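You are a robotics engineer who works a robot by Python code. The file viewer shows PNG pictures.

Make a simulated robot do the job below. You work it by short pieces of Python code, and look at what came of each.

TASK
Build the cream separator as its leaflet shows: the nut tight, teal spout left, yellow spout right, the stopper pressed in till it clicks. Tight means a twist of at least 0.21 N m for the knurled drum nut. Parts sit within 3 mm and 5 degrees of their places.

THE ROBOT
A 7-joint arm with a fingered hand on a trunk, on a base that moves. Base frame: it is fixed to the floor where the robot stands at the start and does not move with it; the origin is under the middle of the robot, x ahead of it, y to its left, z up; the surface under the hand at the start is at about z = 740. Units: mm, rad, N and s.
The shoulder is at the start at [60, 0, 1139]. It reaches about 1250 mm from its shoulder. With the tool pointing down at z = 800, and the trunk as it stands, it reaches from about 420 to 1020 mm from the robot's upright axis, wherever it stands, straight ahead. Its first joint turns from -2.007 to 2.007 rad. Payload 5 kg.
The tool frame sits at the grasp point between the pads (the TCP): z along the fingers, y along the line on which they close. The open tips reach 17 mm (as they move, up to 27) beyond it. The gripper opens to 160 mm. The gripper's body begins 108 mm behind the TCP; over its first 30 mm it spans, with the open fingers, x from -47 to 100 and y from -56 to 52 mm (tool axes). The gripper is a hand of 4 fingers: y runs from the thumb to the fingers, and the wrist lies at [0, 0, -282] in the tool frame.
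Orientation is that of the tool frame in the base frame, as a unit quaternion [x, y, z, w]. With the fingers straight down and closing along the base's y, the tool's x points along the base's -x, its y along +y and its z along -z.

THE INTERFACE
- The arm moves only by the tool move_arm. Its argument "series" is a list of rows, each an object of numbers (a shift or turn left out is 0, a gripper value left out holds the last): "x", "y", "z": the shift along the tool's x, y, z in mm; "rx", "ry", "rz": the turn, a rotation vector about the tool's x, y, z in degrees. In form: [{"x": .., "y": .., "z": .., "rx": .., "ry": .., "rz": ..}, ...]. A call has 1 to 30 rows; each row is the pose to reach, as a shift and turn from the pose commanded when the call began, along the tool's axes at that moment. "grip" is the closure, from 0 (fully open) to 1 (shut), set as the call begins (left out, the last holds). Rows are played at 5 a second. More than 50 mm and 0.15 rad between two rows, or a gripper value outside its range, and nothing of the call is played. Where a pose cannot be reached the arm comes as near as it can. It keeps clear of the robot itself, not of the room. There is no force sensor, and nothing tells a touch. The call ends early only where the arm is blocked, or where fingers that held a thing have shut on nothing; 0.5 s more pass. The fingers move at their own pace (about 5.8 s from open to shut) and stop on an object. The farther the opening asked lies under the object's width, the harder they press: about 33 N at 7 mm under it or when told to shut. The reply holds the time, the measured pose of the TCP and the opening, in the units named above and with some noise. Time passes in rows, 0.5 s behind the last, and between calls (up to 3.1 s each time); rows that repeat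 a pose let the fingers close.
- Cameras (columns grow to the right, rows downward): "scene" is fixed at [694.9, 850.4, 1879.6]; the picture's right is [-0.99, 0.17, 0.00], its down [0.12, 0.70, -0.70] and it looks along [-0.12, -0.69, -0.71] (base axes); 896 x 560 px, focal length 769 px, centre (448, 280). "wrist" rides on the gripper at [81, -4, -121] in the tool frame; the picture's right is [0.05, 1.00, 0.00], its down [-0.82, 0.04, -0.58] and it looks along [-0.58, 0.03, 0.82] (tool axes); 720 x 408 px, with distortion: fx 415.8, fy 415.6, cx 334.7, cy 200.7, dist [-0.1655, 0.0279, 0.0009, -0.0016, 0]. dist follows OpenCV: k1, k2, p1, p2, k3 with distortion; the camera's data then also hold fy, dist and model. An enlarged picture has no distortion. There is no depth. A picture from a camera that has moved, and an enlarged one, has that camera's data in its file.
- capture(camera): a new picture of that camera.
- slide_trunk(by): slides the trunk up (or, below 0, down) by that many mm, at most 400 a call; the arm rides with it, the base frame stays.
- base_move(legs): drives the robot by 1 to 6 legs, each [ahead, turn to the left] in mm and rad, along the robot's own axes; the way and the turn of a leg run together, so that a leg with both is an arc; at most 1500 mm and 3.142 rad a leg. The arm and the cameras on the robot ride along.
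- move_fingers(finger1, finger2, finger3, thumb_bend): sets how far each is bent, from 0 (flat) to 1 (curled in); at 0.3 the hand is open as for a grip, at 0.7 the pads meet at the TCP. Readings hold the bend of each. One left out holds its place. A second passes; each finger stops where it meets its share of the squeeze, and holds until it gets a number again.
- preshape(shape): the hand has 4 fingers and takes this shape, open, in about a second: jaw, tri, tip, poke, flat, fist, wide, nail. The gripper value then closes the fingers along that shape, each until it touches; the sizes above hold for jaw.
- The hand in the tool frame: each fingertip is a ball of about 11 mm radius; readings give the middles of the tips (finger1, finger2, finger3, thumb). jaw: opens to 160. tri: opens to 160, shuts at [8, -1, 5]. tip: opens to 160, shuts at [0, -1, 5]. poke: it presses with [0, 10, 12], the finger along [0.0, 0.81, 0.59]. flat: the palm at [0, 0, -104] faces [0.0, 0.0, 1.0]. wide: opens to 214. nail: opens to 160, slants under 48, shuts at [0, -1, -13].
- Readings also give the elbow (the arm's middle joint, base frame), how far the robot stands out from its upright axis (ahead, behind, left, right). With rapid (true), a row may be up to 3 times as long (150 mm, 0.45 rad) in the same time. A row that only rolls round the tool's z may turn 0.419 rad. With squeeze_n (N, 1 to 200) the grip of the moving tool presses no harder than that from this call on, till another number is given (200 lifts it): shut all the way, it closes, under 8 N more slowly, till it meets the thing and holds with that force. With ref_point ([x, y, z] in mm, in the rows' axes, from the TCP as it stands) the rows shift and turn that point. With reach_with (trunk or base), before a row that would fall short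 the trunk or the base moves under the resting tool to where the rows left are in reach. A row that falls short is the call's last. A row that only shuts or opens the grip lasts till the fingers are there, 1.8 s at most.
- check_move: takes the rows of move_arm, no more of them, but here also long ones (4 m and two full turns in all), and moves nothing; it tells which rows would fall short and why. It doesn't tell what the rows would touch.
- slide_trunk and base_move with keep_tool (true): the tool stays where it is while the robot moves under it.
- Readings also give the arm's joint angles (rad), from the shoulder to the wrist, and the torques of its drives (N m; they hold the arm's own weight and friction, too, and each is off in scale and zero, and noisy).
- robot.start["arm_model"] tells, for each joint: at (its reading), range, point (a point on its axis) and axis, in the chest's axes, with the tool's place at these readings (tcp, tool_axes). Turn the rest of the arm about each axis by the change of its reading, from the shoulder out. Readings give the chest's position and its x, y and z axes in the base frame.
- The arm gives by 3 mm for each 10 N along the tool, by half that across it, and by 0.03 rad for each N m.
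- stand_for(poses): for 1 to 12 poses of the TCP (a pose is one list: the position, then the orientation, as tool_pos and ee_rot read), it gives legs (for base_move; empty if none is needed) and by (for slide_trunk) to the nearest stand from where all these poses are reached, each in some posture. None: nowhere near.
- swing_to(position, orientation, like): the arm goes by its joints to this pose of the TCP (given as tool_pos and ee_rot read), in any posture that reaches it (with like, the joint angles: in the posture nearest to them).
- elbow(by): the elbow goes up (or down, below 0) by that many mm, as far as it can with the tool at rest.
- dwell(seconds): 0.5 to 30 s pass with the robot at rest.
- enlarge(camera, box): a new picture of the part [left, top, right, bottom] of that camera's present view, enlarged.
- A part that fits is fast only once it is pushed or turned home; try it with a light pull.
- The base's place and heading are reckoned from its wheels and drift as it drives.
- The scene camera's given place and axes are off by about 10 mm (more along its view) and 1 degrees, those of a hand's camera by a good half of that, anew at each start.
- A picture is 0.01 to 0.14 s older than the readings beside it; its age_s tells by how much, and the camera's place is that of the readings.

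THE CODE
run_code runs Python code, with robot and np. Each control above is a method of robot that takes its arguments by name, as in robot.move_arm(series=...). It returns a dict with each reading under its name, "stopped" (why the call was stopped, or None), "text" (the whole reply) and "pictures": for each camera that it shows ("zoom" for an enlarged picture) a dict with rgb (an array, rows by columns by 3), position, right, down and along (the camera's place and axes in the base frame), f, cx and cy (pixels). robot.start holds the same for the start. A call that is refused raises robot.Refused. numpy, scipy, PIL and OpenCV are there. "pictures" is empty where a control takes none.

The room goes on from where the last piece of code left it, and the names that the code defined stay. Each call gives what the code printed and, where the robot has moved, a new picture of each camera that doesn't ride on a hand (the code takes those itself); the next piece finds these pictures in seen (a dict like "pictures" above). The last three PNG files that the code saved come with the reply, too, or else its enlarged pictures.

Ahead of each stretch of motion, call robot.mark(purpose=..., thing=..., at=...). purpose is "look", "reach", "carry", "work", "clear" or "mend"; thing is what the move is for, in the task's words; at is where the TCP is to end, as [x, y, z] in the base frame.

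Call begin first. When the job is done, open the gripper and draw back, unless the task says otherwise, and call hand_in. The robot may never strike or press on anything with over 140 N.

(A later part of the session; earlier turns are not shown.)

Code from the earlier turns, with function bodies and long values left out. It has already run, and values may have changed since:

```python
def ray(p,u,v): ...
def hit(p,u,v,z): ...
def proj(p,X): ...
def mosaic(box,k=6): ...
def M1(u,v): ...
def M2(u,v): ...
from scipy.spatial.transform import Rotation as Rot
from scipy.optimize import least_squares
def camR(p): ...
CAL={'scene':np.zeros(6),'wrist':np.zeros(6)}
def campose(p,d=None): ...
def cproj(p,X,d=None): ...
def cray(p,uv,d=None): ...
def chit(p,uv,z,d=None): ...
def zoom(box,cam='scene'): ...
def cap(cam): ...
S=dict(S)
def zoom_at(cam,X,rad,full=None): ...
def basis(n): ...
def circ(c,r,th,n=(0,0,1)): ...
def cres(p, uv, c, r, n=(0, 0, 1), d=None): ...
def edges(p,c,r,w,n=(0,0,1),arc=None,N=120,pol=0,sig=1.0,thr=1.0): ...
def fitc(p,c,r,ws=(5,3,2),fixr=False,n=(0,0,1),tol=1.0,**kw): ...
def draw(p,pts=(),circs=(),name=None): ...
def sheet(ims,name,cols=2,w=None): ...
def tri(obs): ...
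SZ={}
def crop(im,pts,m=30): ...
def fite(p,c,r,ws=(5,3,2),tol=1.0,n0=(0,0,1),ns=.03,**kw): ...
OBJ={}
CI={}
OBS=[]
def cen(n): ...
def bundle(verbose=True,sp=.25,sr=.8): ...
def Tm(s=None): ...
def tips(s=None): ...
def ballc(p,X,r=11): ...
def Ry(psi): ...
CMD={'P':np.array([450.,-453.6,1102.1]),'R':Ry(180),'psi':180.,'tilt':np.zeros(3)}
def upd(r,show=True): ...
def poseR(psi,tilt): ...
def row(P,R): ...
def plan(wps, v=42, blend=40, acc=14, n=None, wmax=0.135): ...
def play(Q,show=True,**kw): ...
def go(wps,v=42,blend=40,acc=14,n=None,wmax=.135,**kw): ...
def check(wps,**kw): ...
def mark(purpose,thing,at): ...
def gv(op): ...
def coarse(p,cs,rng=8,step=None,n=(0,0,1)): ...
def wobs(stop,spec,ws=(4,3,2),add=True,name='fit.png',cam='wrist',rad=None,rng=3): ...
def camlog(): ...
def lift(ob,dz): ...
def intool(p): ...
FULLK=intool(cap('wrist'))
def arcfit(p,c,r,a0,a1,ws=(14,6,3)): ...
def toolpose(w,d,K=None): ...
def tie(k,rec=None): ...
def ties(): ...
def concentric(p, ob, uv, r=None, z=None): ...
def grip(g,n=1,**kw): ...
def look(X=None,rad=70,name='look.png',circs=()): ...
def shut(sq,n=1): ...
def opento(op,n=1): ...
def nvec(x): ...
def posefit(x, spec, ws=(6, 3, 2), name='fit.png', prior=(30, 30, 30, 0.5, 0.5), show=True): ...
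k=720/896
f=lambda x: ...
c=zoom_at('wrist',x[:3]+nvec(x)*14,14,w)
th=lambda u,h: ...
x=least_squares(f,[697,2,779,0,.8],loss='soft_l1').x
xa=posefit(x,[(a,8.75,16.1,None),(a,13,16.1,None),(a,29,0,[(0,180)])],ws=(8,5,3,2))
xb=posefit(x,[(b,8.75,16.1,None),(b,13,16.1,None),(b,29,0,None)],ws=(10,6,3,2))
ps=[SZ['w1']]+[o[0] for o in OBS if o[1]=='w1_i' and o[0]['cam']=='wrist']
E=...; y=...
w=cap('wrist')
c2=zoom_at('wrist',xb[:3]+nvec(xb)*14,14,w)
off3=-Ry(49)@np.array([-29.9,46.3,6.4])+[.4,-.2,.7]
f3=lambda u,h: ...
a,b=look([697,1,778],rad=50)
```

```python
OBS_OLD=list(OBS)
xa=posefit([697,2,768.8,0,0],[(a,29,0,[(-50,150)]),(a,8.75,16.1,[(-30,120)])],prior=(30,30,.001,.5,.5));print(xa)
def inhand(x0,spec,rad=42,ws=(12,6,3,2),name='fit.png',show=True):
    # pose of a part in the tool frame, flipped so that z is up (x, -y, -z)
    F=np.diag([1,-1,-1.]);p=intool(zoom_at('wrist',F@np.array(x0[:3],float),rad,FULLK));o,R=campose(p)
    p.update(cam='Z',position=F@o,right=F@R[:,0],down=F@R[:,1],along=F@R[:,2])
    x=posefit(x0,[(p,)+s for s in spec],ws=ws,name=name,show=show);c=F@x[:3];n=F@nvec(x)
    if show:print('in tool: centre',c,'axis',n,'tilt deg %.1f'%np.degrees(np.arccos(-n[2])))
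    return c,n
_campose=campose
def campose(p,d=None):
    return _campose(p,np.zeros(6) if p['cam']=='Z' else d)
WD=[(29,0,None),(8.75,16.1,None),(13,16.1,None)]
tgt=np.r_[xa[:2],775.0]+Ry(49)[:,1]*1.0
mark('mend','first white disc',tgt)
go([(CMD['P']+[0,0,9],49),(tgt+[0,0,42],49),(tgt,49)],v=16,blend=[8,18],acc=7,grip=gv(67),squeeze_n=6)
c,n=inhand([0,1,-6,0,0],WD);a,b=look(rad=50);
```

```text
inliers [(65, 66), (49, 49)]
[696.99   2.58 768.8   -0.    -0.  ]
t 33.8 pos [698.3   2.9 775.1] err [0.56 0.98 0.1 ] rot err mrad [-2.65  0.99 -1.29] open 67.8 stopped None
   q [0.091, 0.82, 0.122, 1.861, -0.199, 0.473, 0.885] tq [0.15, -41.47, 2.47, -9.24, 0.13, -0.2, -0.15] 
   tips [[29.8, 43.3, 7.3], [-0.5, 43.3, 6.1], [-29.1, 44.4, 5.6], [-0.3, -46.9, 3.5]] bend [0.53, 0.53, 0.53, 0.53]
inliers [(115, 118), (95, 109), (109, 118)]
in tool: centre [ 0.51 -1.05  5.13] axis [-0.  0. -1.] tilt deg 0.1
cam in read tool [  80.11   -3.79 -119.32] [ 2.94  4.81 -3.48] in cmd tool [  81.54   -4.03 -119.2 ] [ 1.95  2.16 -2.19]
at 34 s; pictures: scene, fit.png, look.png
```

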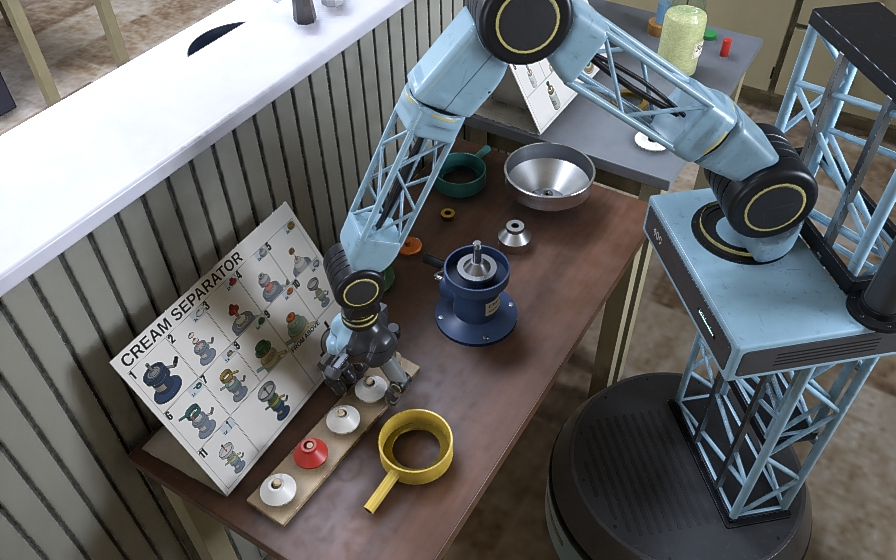

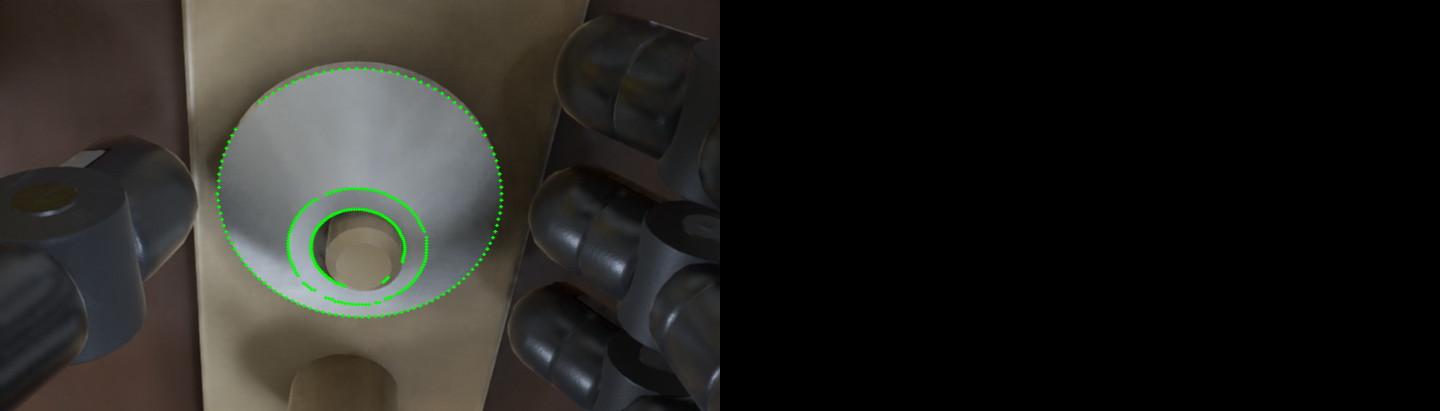

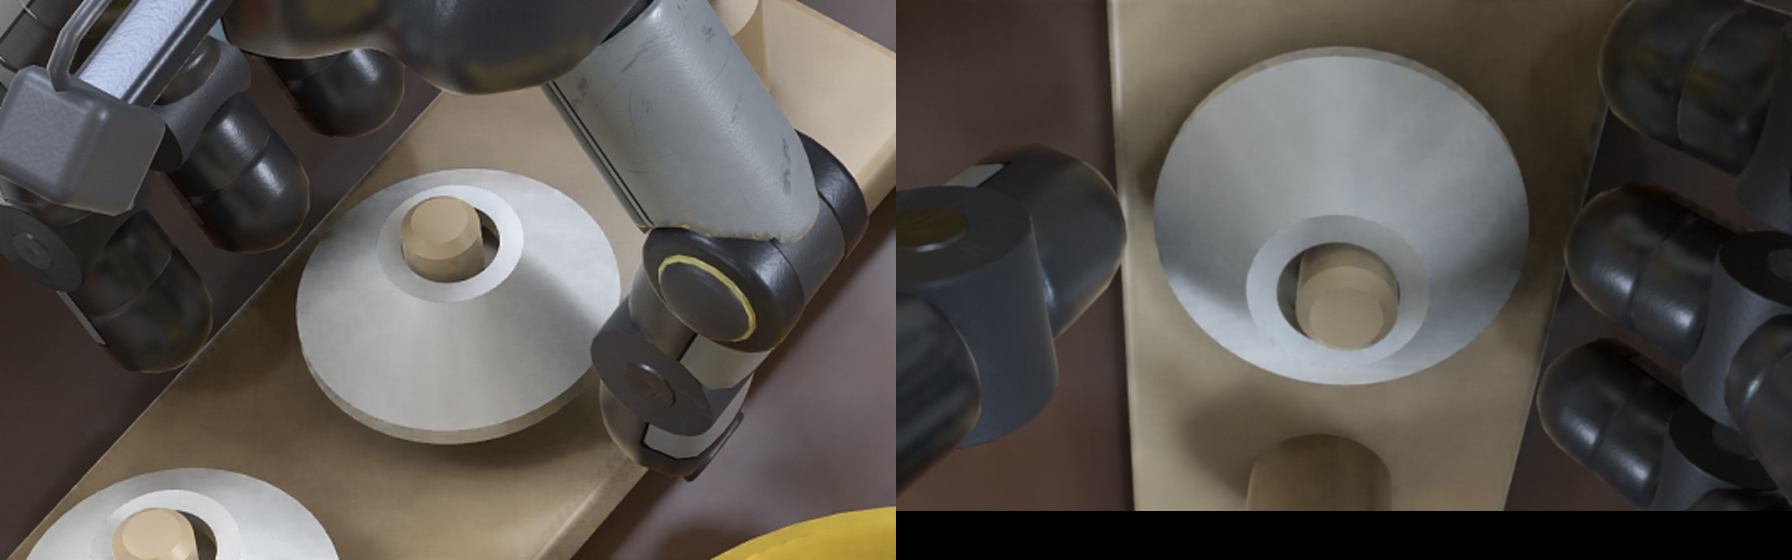

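```python
opento(54)
c,n=inhand([0,1,-5.2,0,0],WD);a,b=look(rad=50);
```

```text
t 34.9 pos [698.2   2.8 775.3] err [0.46 0.88 0.3 ] rot err mrad [-2.65  0.99 -1.29] open 54.5 stopped None
   q [0.091, 0.82, 0.12, 1.862, -0.199, 0.473, 0.885] tq [-1.52, -40.69, 2.81, -10.19, 0.18, -0.13, -0.09] 
   tips [[30.1, 36.6, 6.2], [-0.4, 38.3, 5.6], [-30.0, 37.9, 5.9], [-0.4, -39.2, 4.2]] bend [0.57, 0.56, 0.56, 0.56]
inliers [(100, 115), (95, 117), (105, 113)]
in tool: centre [0.54 0.73 5.22] axis [-0.    0.01 -1.  ] tilt deg 0.5
cam in read tool [  80.11   -3.79 -119.32] [ 2.41  4.88 -3.43] in cmd tool [  81.4    -4.04 -119.4 ] [ 1.42  2.23 -2.14]
at 35 s; pictures: scene, fit.png, look.png
```

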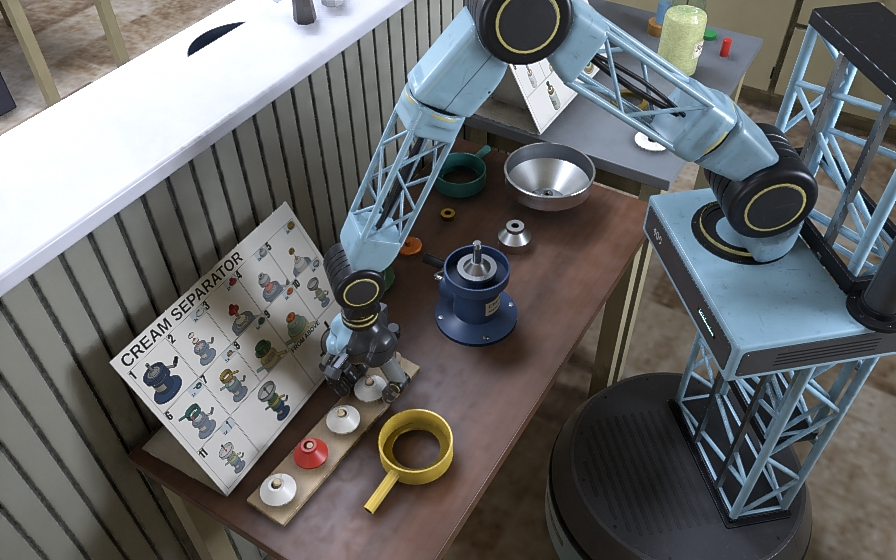

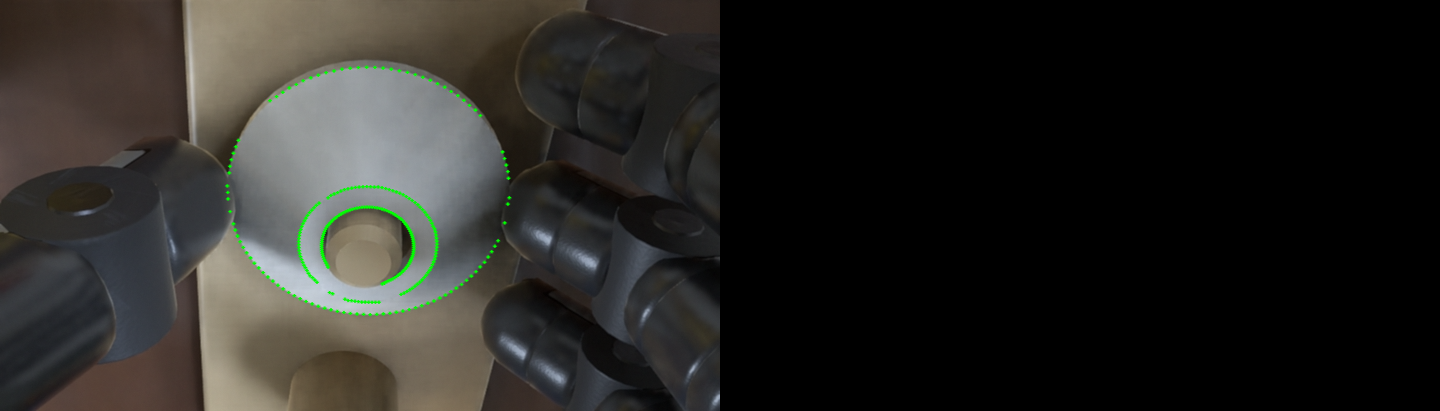

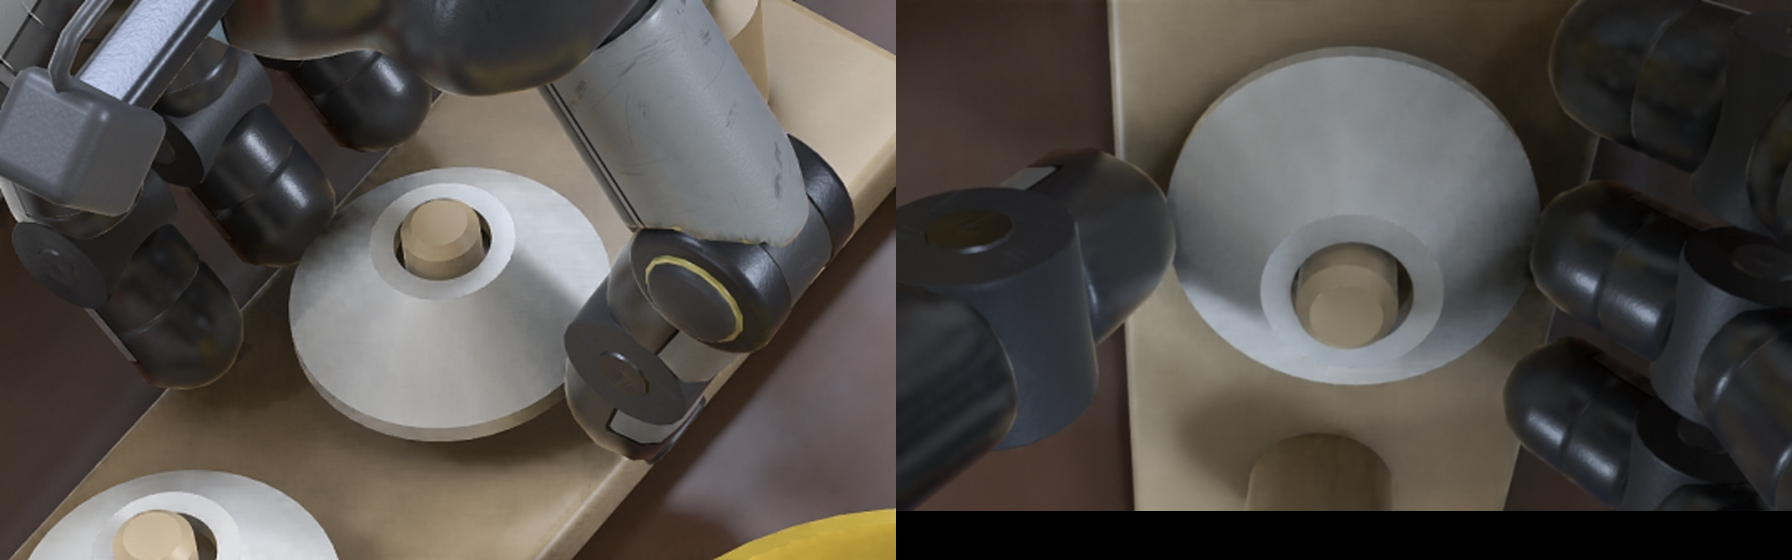

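```python
H=OBJ['house'].copy();print(H,CI['h_top'],CI['h_plate'])
mark('carry','first white disc',np.r_[H,895])
go([(CMD['P']+[0,0,36],49)],v=10,acc=5)
c,n=inhand([0.5,-.7,-5.2,0,0],WD);a,b=look(rad=50);
```

```text
[ 470.57 -158.12] {'ob': 'house', 'r': np.float64(5.965090288277134), 'z': np.float64(939.326272440958), 'arc': None} {'ob': 'house', 'r': np.float64(37.06876971887664), 'z': np.float64(877.3338179686577), 'arc': [(-160, 160)]}
t 36.6 pos [697.1   2.  810.5] err [-0.64  0.08 -0.5 ] rot err mrad [-2.65  0.99 -1.29] open 54.4 stopped None
   q [0.099, 0.759, 0.131, 1.873, -0.185, 0.524, 0.873] tq [-0.88, -40.08, 1.76, -9.73, 0.3, 0.12, -0.16] 
   tips [[30.1, 36.6, 6.2], [0.3, 38.0, 5.7], [-30.0, 37.9, 5.9], [-0.5, -39.8, 3.4]] bend [0.57, 0.56, 0.56, 0.56]
inliers [(113, 117), (115, 120), (101, 116)]
in tool: centre [0.42 0.17 5.7 ] axis [ 0. -0. -1.] tilt deg 0.1
cam in read tool [  81.42   -3.34 -122.32] [ 1.26  3.64 -3.12] in cmd tool [  81.39   -3.9  -121.6 ] [ 0.27  0.99 -1.83]
at 37 s; pictures: scene, fit.png, look.png
```

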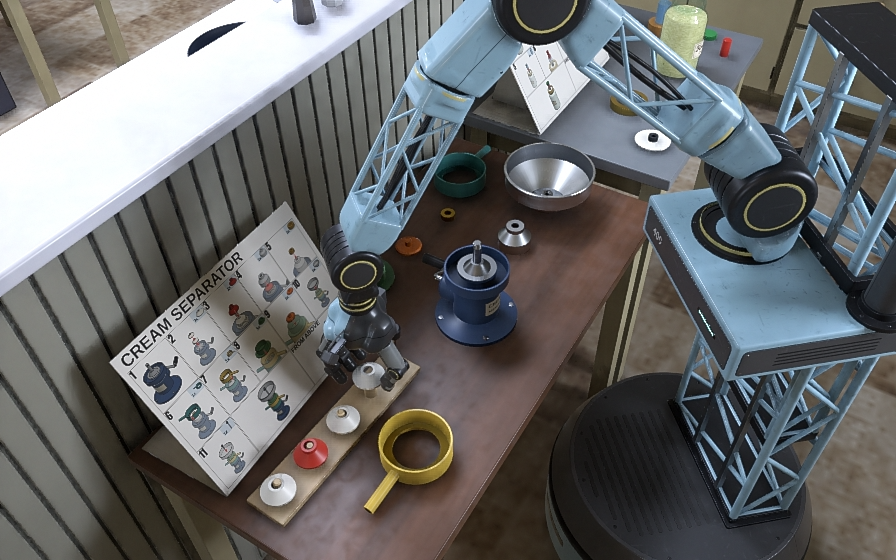

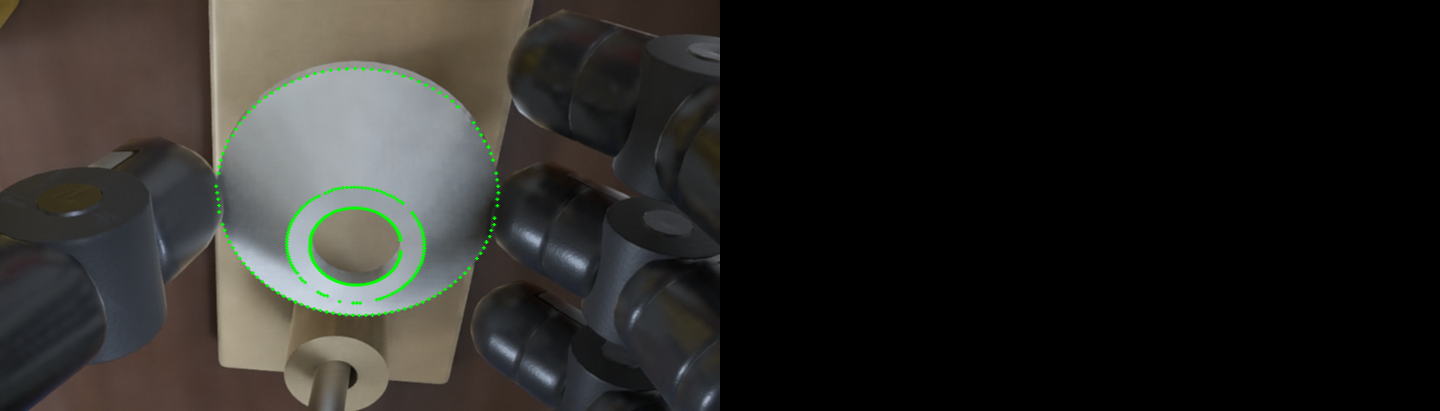

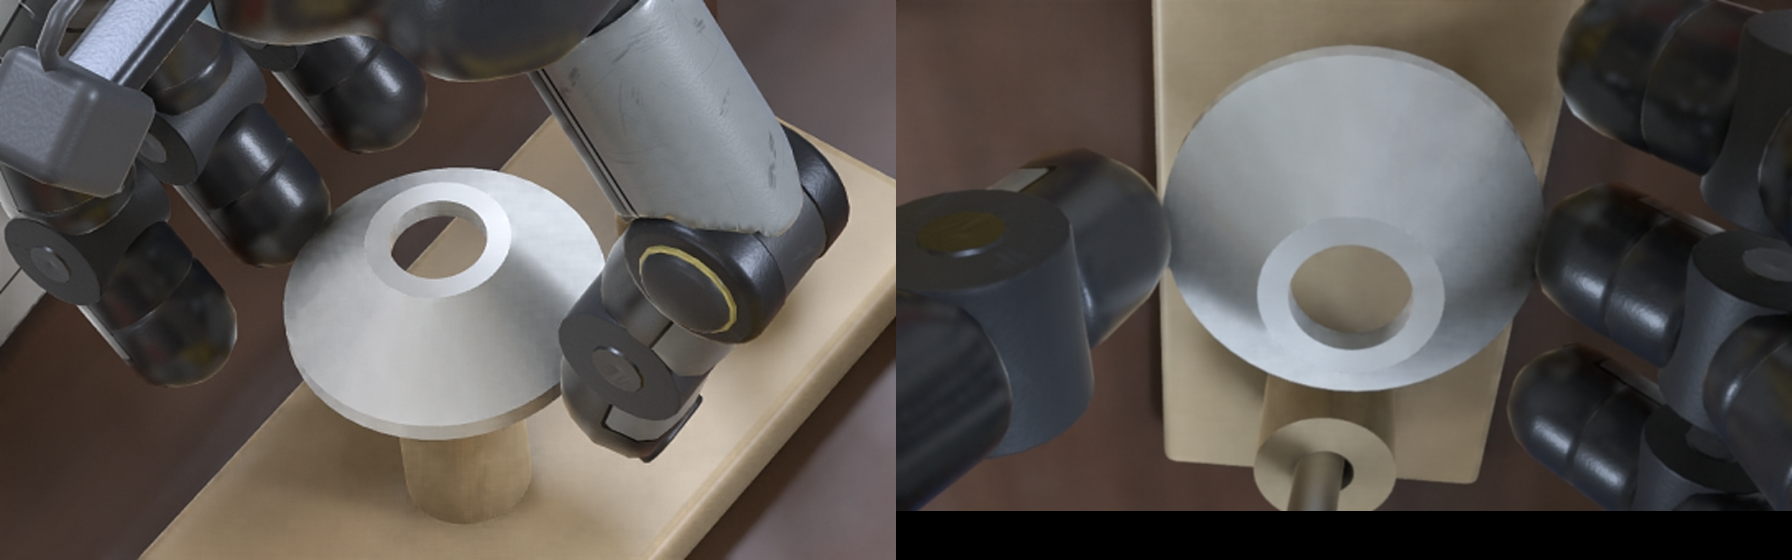

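```python
def above(c,z,psi=None):
    R=Ry(CMD['psi'] if psi is None else psi);return np.r_[H-(R@c)[:2],z]
F_=np.diag([1,-1,-1.])
def target_in_tool(zref,spec,rad=70,name='fit2.png',ws=(7,4,2),xy=None):
    w=cap('wrist');P,R=toolpose(w,CAL['wrist']);P=(P+Tm()[0]+CMD['P'])/3;R=Tm()[1]
    c=F_@R.T@(np.r_[H if xy is None else xy,zref]-P);n=F_@R.T@[0,0,1.]
    return inhand([*c,-n[1],n[0]],spec,rad=rad,ws=ws,name=name)
ZP=CI['h_plate']['z']
HS=[(62,-1,[(-75,75)]),(58.8,-1,[(-75,75)]),(37.05,0,[(-90,90)])]
def misalign(c,n,hc,ct,nt,ht):
    # part point at height hc on its axis against the target axis; returns world shift of the hand that aligns them
    a_=c+n*hc;b_=ct+nt*((a_-ct)@nt);d=CMD['R']@(b_-a_);print('shift needed',d,'gap',(a_-ct)@nt-ht,'rel tilt deg %.2f'%np.degrees(np.arccos(min(1,n@nt))),'TCP height over ref %.2f'%(-ct@nt));return np.r_[d[:2],0]
go([(CMD['P']+[0,0,150],49),(above(c,990),49),(above(c,938),49)],v=30,blend=[65,30],acc=8)
c,n=inhand([0.5,-.2,-5.7,0,0],WD);ct,nt=target_in_tool(ZP,HS+[(25.93,0,[(-80,80)])]);d=misalign(c,n,12,ct,nt,62);a,b=look(rad=60);
```

```text
t 41.0 pos [ 469.  -158.5  937.7] err [-1.17 -0.17 -0.3 ] rot err mrad [-2.65  0.99 -1.29] open 54.5 stopped None
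   q [0.473, 0.29, 0.117, 2.361, -0.075, 0.494, 0.421] tq [-0.87, -22.86, 1.3, -9.85, 0.04, -0.24, -0.02] 
   tips [[30.1, 36.6, 6.2], [0.3, 38.0, 5.7], [-30.0, 37.9, 5.9], [-0.5, -39.8, 3.4]] bend [0.57, 0.56, 0.56, 0.56]
inliers [(103, 115), (118, 120), (109, 118)]
in tool: centre [0.47 0.15 5.63] axis [ 0. -0. -1.] tilt deg 0.1
inliers [(20, 20), (25, 25), (60, 60), (53, 53)]
in tool: centre [ 0.86  0.85 60.97] axis [-0.02 -0.   -1.  ] tilt deg 1.0
shift needed [ 0.03 -1.04 -0.01] gap 5.328393994325111 rel tilt deg 1.05 TCP height over ref 60.97
cam in read tool [  82.02   -5.85 -120.42] [ 0.82  5.84 -2.48] in cmd tool [  81.45   -6.63 -119.9 ] [-0.17  3.19 -1.18]
at 41 s; pictures: scene, fit.png, fit2.png, look.png
```

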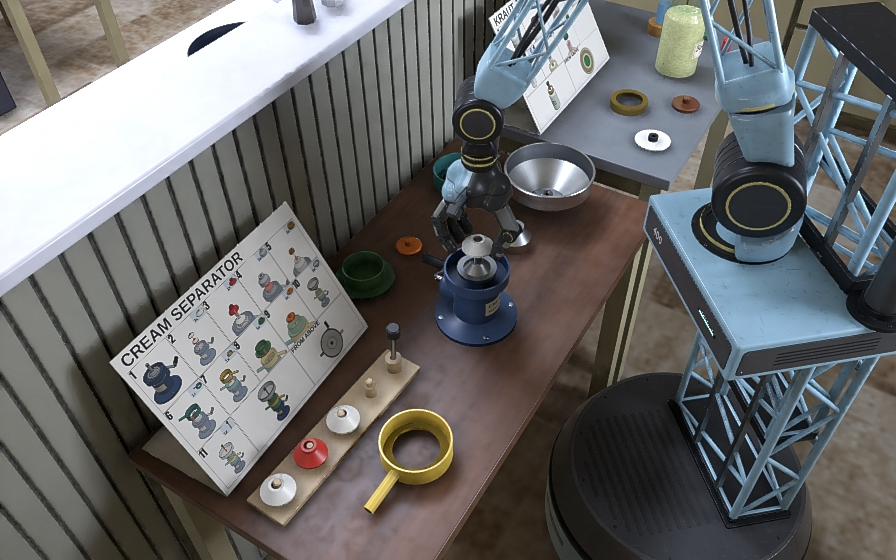

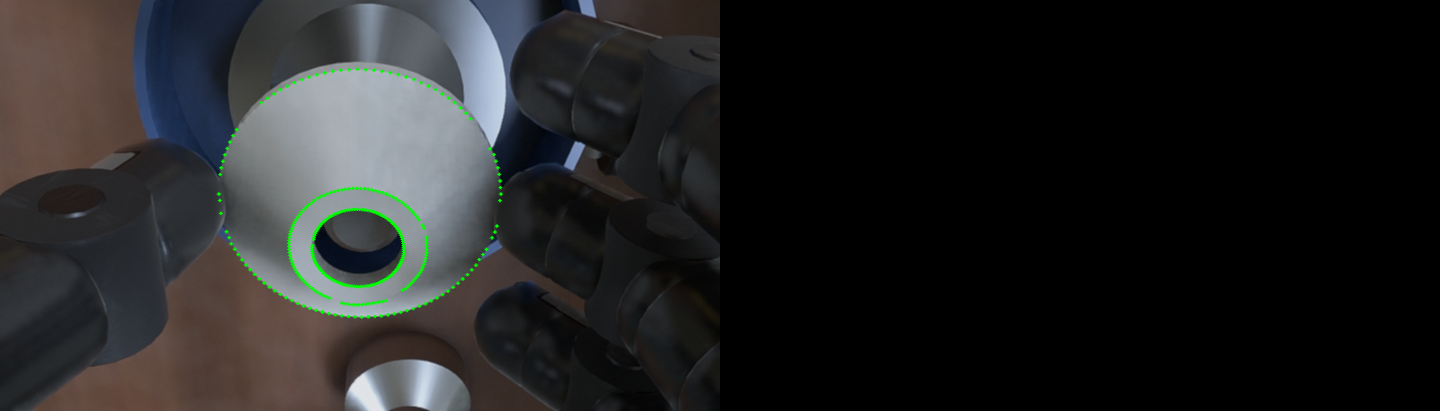

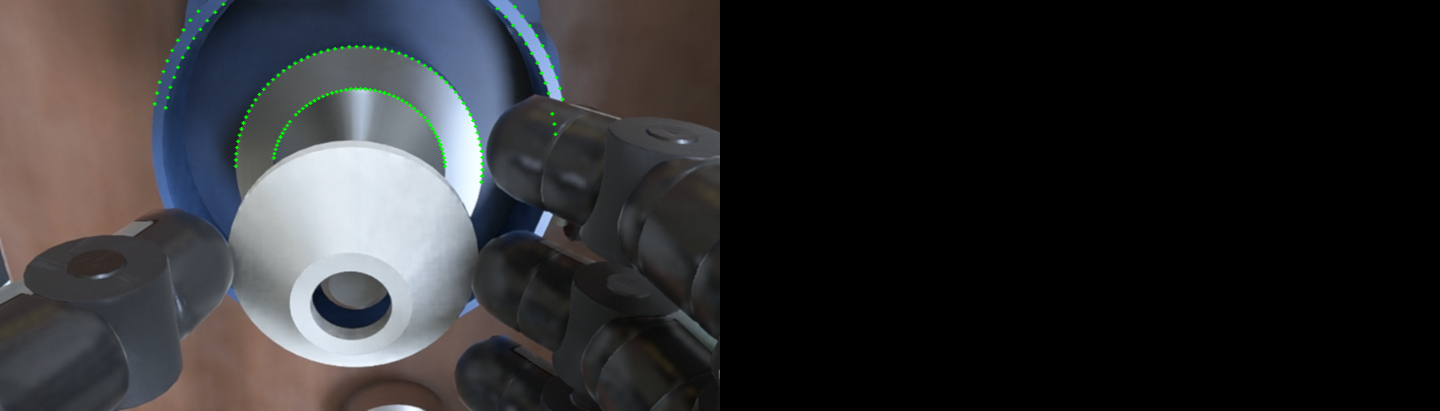

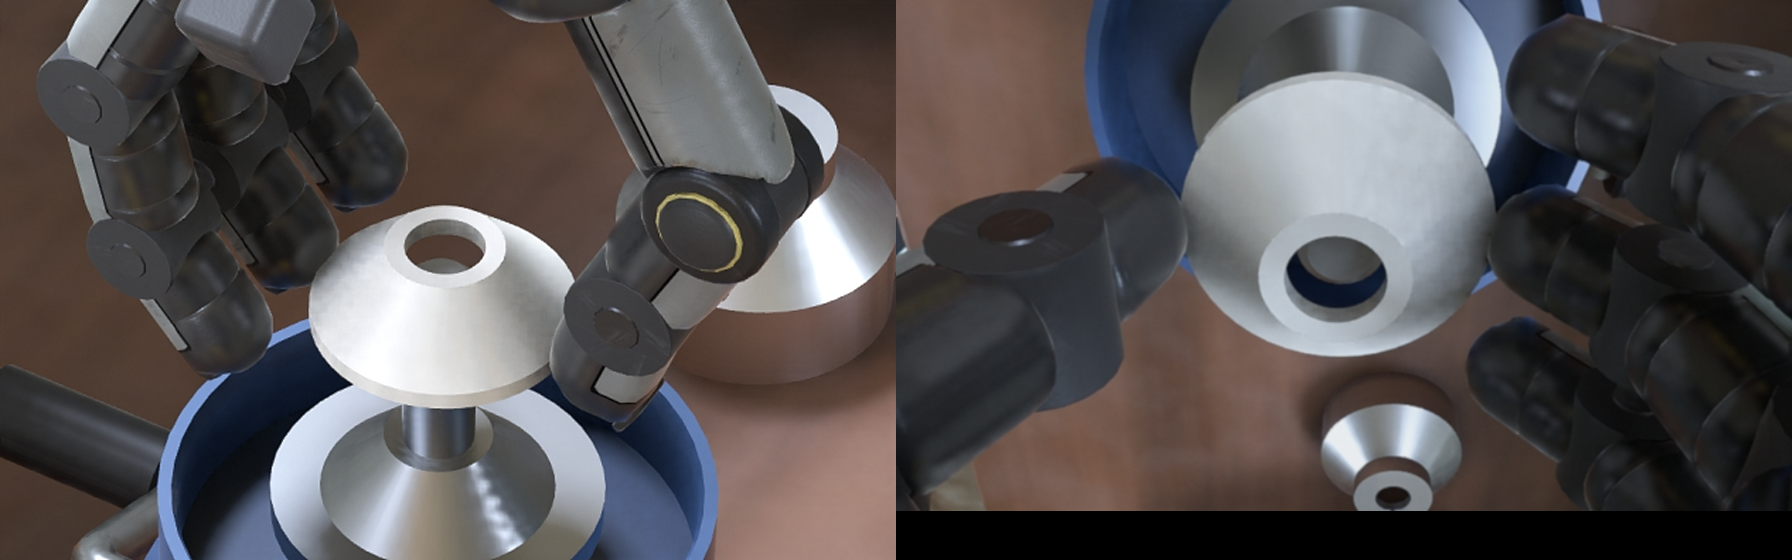

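```python
def locate(static,held=None,name='loc.png',ws=(8,4,2),show=True):
    # static: groups of (circle name, arc); held: (centre, axis, [(r,h,arc)]) in the tool frame, seen by the scene camera
    w=cap('wrist');Pw,Rw=toolpose(w,CAL['wrist']);Pr,R0=Tm();P0=(Pw+Pr)/2;ok,Rk=campose(FULLK)
    pose=lambda x:(P0+x[:3],Rot.from_rotvec(x[3:]/1000).as_matrix()@R0)
    def setcam(p,x):
        P,R=pose(x);Q=R@Rk;p.update(cam='Z',position=P+R@ok,right=Q[:,0],down=Q[:,1],along=Q[:,2])
    x=np.zeros(6);items=[];ps=[]
    for g in static:
        C=np.mean([cen(n) for n,_ in g],0);p=zoom_at('wrist',C,max(CI[n]['r'] for n,_ in g)+12,w);setcam(p,x);ps.append(p)
        items+=[(p,lambda x,n=n:(cen(n),CI[n]['r'],(0,0,1)),arc) for n,arc in g]
    if held:
        c,nn,sp=held;p=zoom_at('scene',P0+R0@c,max(s[0] for s in sp)+25);ps.append(p)
        items+=[(p,lambda x,r=r,h=h:(pose(x)[0]+pose(x)[1]@(c+nn*h),r,pose(x)[1]@nn),arc) for r,h,arc in sp]
    def fl(x):
        for p in ps:
            if p['cam']=='Z':setcam(p,x)
        return [cres(p,uv,*g(x)) if len(uv) else np.zeros(0) for (p,g,arc),uv in zip(items,E)]
    for wd in ws:
        E=[edges(p,*g(x)[:2],wd,n=g(x)[2],arc=arc,sig=1.0 if p['cam']=='scene' else 1.3) for p,g,arc in items]
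        for sc in (wd/2,.5):
            def G_(x):
                e=np.concatenate(fl(x));return np.r_[np.sign(e)*sc*np.sqrt(np.log1p((e/sc)**2)),x/[1,1,1,2,2,2]]
            x=least_squares(G_,x+1e-3).x
        e=fl(x)
    P,R=pose(x)
    if show:print('inliers',[(int((abs(k)<1).sum()),len(k)) for k in e]);print('true-cmd',P-CMD['P'],Rot.from_matrix(R@CMD['R'].T).as_rotvec()*1000,'true-read',P-Pr,'true-camread',P-Pw)
    sheet([draw(p,[uv[abs(k)<1] for s,uv,k in zip(items,E,e) if s[0] is p]) for p in ps],name,2,w=720)
    return P,R
P,R=locate([[('h_plate',[(-90,90)]),('h_cone',[(-80,80)])],[('h_top',[(100,260)])],[('hood_o',None),('hood_i',None)]],(c,n,[(8.75,16.1,None),(29,0,[(-100,100)])]))
print('hole',P+R@(c+12*n),H)
```

```text
inliers [(60, 60), (52, 53), (48, 48), (120, 120), (120, 120), (120, 120), (52, 59)]
true-cmd [-0.77  0.16 -0.27] [-0.43  0.64 -0.55] true-read [0.39 0.33 0.03] true-camread [ 1.28 -0.8   1.28]
hole [ 469.83 -157.88  944.1 ] [ 470.57 -158.12]
at 41 s; pictures: loc.png
```

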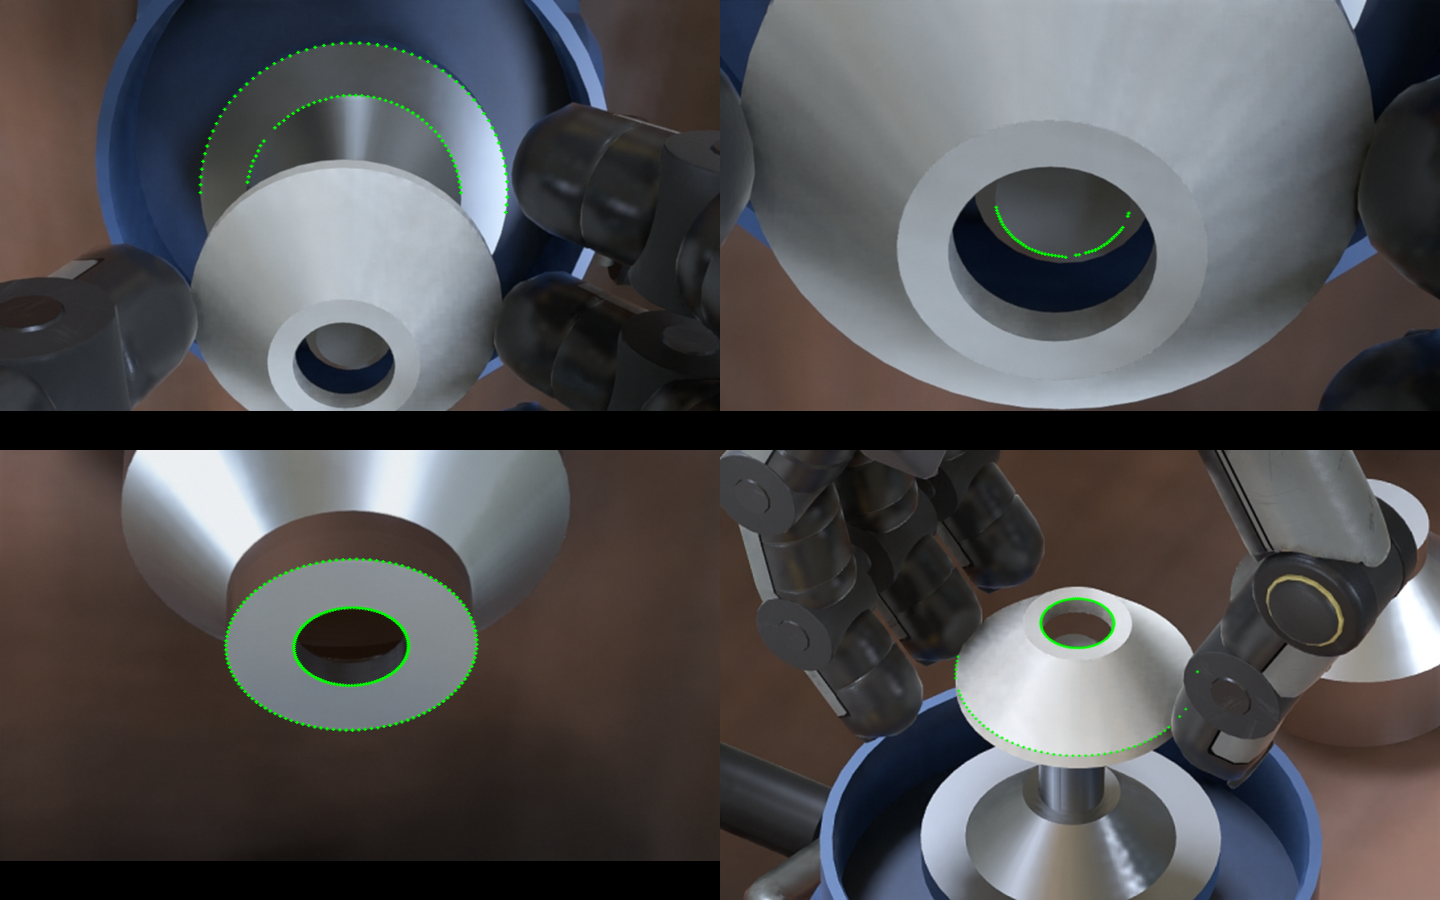

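```python
xy=CMD['P'][:2]+H-(P+R@(c+12*n))[:2]
go([(np.r_[xy,935.5],49),(np.r_[xy,896.5],49)],v=5,acc=2,blend=1)
c,n=inhand([0.5,-.2,-5.7,0,0],WD);a,b=look(rad=60);
```

```text
t 43.5 pos [ 470.9 -158.5  895.5] err [-0.01  0.06 -1.  ] rot err mrad [-2.65  0.99 -1.29] open 54.5 stopped None
   q [0.473, 0.38, 0.12, 2.37, -0.12, 0.398, 0.464] tq [-0.24, -25.86, 2.06, -8.36, 0.07, -0.3, -0.2] 
   tips [[30.1, 36.6, 6.2], [0.3, 38.0, 5.7], [-30.0, 37.9, 5.9], [-0.5, -39.8, 3.4]] bend [0.57, 0.56, 0.56, 0.56]
inliers [(97, 114), (96, 112), (93, 115)]
in tool: centre [0.59 0.15 5.37] axis [ 0. -0. -1.] tilt deg 0.2
cam in read tool [  82.68   -4.04 -121.52] [ 3.73  4.66 -2.85] in cmd tool [  83.04   -4.1  -120.3 ] [ 2.74  2.02 -1.55]
at 44 s; pictures: scene, fit.png, look.png
```

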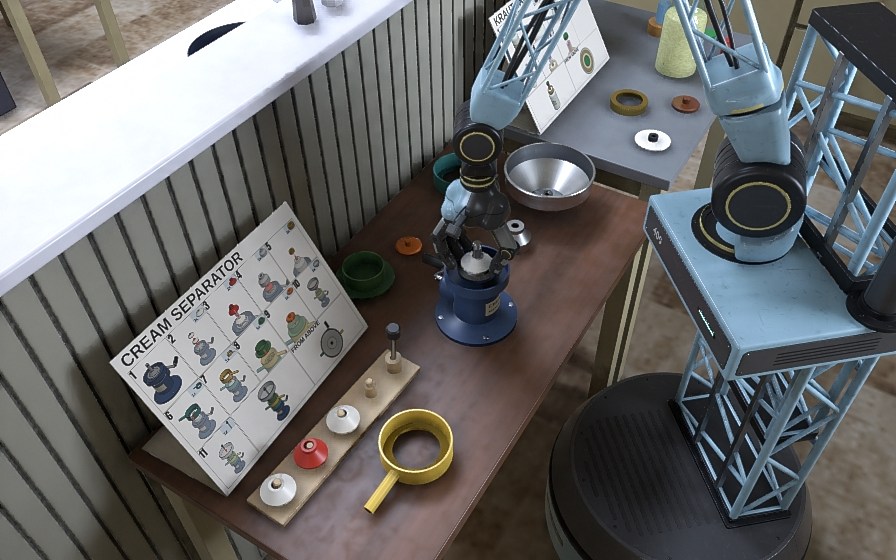

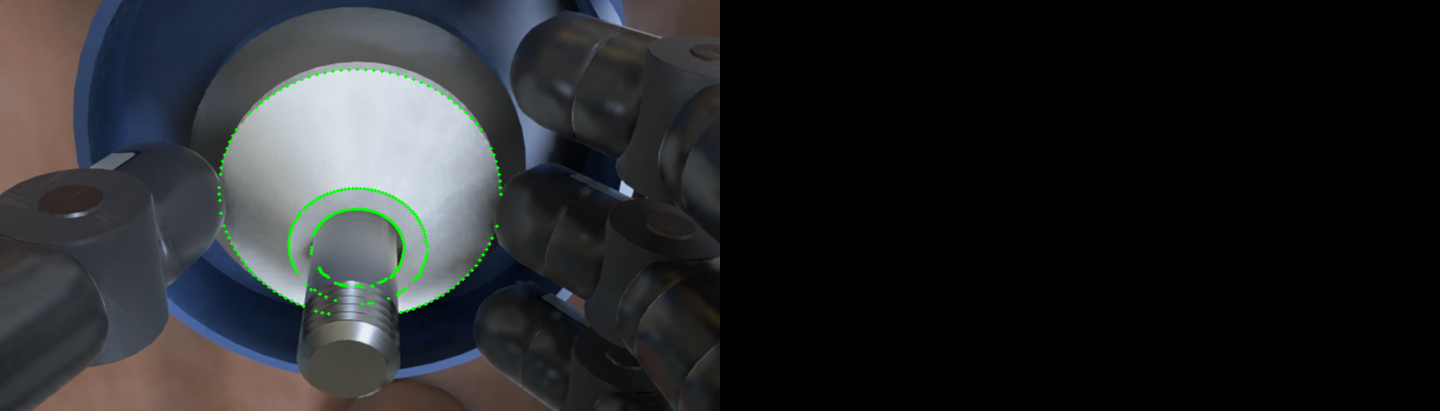

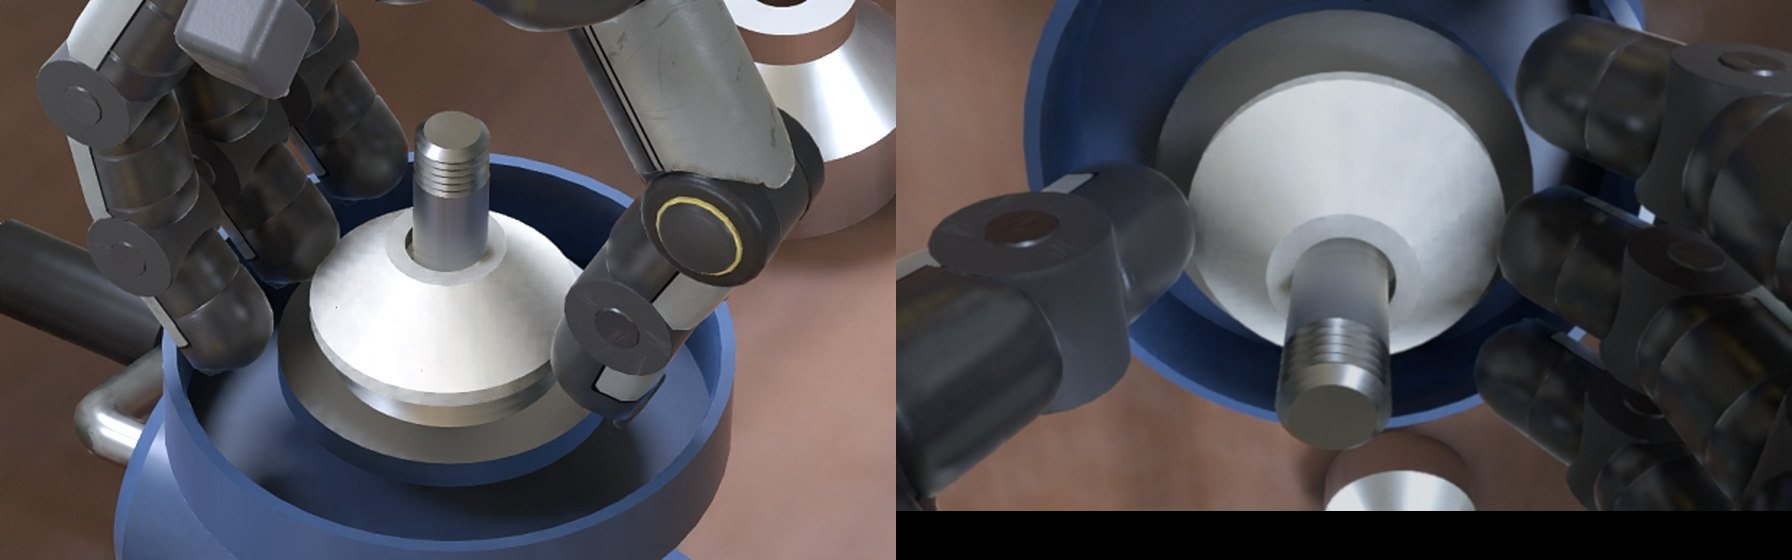

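```python
def remeasure(ob,names,rng=6):
    out=wobs(None,[names],add=False,cam='scene',rng=rng,name='y.png')
    OBJ[ob]=least_squares(lambda x:np.concatenate([cres(p,uv,np.r_[x,CI[n]['z']],CI[n]['r']) for p,n,uv in out]),OBJ[ob],loss='soft_l1').x;print(ob,OBJ[ob])
remeasure('w2',['w2_r','w2_i']);remeasure('stop',['stop_t']);remeasure('sock',['sock_t']);remeasure('yel',['yel_o','yel_i'])
mark('clear','first white disc',CMD['P']+[0,0,80])
opento(67)
tgt=np.r_[OBJ['w2'],775.2]+Ry(49)[:,1]*.8
mark('reach','second white disc',tgt)
go([(np.r_[CMD['P'][:2],995],49),(np.r_[tgt[:2],935],49),(tgt,49)],v=40,blend=[35,90],acc=9)
c,n=inhand([0,1,-5.5,0,0],WD);a,b=look(rad=50)
def seated(z,spec,rad=60,name='seat.png',ws=(8,4,2)):
    p=zoom_at('scene',np.r_[H,z+8],rad);best=None
    sh=coarse(p,[(np.r_[H,z+h],r,arc) for r,h,arc in spec],5)
    x=posefit(np.r_[np.r_[H,z]+sh,0,0],[(p,)+s for s in spec],ws=(4,3,2),name=name,prior=(30,30,.001,.5,.5))
    o,_=campose(S);v=x[:3]-o;t=((H-o[:2])@v[:2])/(v[:2]@v[:2]);X=o+t*v
    print('if on the axis: z %.2f side offset'%X[2],X[:2]-H,'tilt deg',np.degrees(x[3:]));return X[2]
z1=seated(881.5,[(29,0,[(-110,110)]),(13,16.1,[(-110,110)])])
```

```text
w2_r shift [-2.13  1.93] dr 0.03 [ 0.34 -0.58] 60 0.1
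w2_i shift [-2.1   1.93] dr -0.01 [-1.84 -1.22] 67 0.11
w2 [752.05  59.16]
stop_t shift [-6.28  6.7 ] dr 0.34 [ 0.34 -3.02] 12 0.5
Traceback (most recent call last):
  File "code36", line 4, in <module>
    remeasure('w2',['w2_r','w2_i']);remeasure('stop',['stop_t']);remeasure('sock',['sock_t']);remeasure('yel',['yel_o','yel_i'])
                                    ~~~~~~~~~^^^^^^^^^^^^^^^^^^^
  File "code36", line 3, in remeasure
    OBJ[ob]=least_squares(lambda x:np.concatenate([cres(p,uv,np.r_[x,CI[n]['z']],CI[n]['r']) for p,n,uv in out]),OBJ[ob],loss='soft_l1').x;print(ob,OBJ[ob])
            ~~~~~~~~~~~~~^^^^^^^^^^^^^^^^^^^^^^^^^^^^^^^^^^^^^^^^^^^^^^^^^^^^^^^^^^^^^^^^^^^^^^^^^^^^^^^^^^^^^^^^^^^^^^^^^^^^^^^^^^^^^^^
  File "code36", line 3, in <lambda>
    OBJ[ob]=least_squares(lambda x:np.concatenate([cres(p,uv,np.r_[x,CI[n]['z']],CI[n]['r']) for p,n,uv in out]),OBJ[ob],loss='soft_l1').x;print(ob,OBJ[ob])
                                   ~~~~~~~~~~~~~~^^^^^^^^^^^^^^^^^^^^^^^^^^^^^^^^^^^^^^^^^^^^^^^^^^^^^^^^^^^^^^^
ValueError: need at least one array to concatenate
at 44 s; pictures: y.png
```

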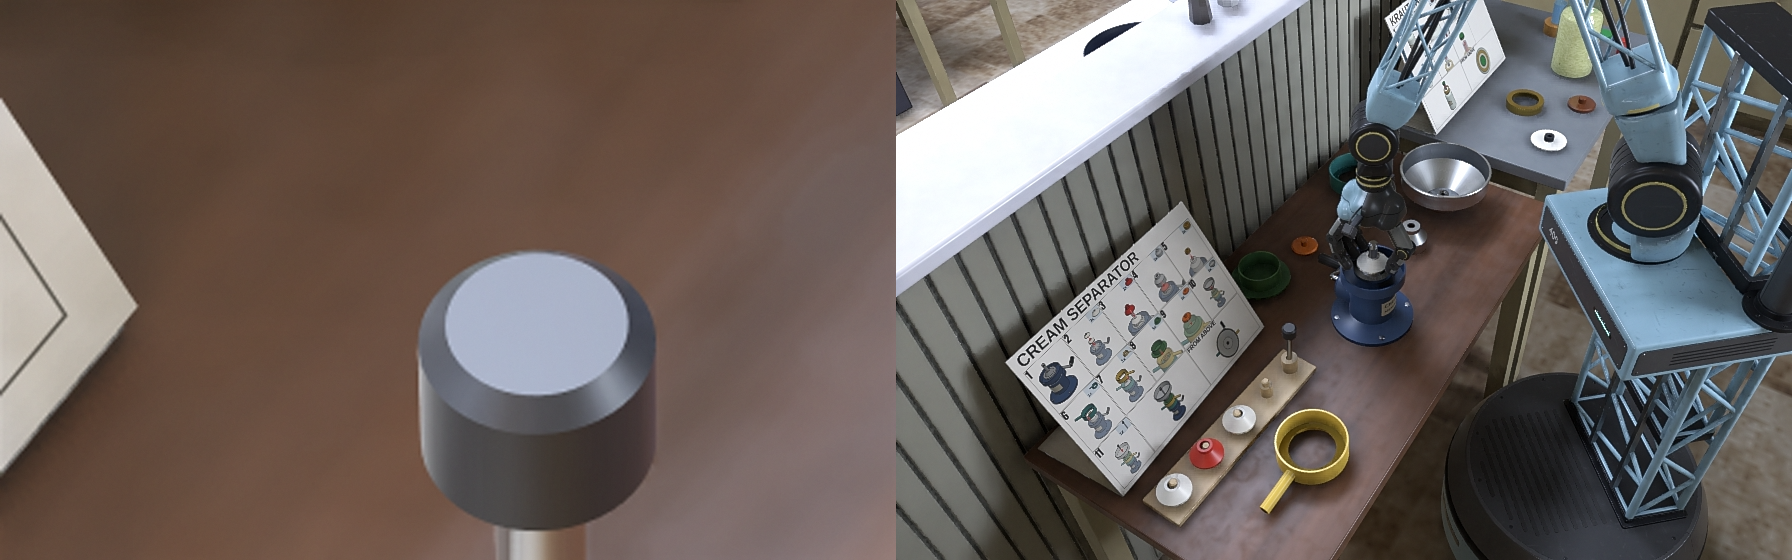

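```python
remeasure('stop',['stop_t'],12);remeasure('sock',['sock_t']);remeasure('yel',['yel_o','yel_i'])
mark('clear','first white disc',CMD['P']+[0,0,80])
opento(67)
tgt=np.r_[OBJ['w2'],775.2]+Ry(49)[:,1]*.8
mark('reach','second white disc',tgt)
go([(np.r_[CMD['P'][:2],995],49),(np.r_[tgt[:2],935],49),(tgt,49)],v=40,blend=[35,90],acc=9)
c,n=inhand([0,1,-5.5,0,0],WD);a,b=look(rad=50)
def seated(z,spec,rad=60,name='seat.png',rng=5):
    p=zoom_at('scene',np.r_[H,z+8],rad);best=None
    sh=coarse(p,[(np.r_[H,z+h],r,arc) for r,h,arc in spec],rng)
    x=posefit(np.r_[np.r_[H,z]+sh,0,0],[(p,)+s for s in spec],ws=(4,3,2),name=name,prior=(30,30,.001,.5,.5))
    o,_=campose(S);v=x[:3]-o;t=((H-o[:2])@v[:2])/(v[:2]@v[:2]);X=o+t*v
    print('if on the axis: z %.2f side offset'%X[2],X[:2]-H,'tilt deg',np.degrees(x[3:]));return X[2]
z1=seated(881.5,[(29,0,[(-110,110)]),(13,16.1,[(-110,110)])])
```

```text
stop_t shift [-8.83  8.2 ] dr 0.02 [-38.9   34.13] 119 0.38
stop [644.36 -43.19]
sock_t shift [-3.63  3.38] dr 0.00 [ 0.83 -0.72] 87 0.18
sock [649.66 -47.88]
yel_o shift [-0.22  1.87] dr -0.03 [0.28 1.68] 120 0.16
yel_i shift [-0.23  1.91] dr -0.04 [0.66 2.23] 108 0.23
yel [635.3  135.97]
t 44.3 pos [ 470.9 -158.4  895.7] err [-0.01  0.16 -0.8 ] rot err mrad [-2.65  0.99 -1.29] open 66.3 stopped None
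   q [0.473, 0.379, 0.12, 2.37, -0.12, 0.396, 0.464] tq [-0.71, -26.58, 0.37, -8.89, 0.1, -0.1, -0.18] 
   tips [[30.1, 43.9, 6.6], [-0.5, 44.1, 5.5], [-30.6, 43.5, 5.8], [1.1, -45.9, 3.7]] bend [0.53, 0.53, 0.54, 0.54]
t 48.5 pos [751.8  59.7 774.9] err [-0.85  1.06 -0.3 ] rot err mrad [-3.48  2.81 -1.29] open 66.1 stopped None
   q [0.014, 0.887, 0.136, 1.696, -0.197, 0.576, 0.955] tq [-1.35, -43.89, 1.9, -10.69, 0.04, -0.1, -0.09] 
   tips [[30.1, 43.9, 6.6], [-0.5, 44.1, 5.5], [-30.6, 43.5, 5.8], [1.1, -45.9, 3.7]] bend [0.53, 0.53, 0.53, 0.54]
inliers [(113, 119), (116, 120), (116, 120)]
in tool: centre [ 0.23 -0.32  6.45] axis [-0.  0. -1.] tilt deg 0.1
cam in read tool [  80.81   -3.75 -119.96] [ 1.16  4.43 -0.37] in cmd tool [  81.59   -5.01 -119.3 ] [ 1.   -0.04  0.93]
inliers [(74, 74), (40, 43)]
if on the axis: z 882.02 side offset [-0.12  0.03] tilt deg [ 0.08 -0.06]
at 49 s; pictures: scene, fit.png, look.png, seat.png
```

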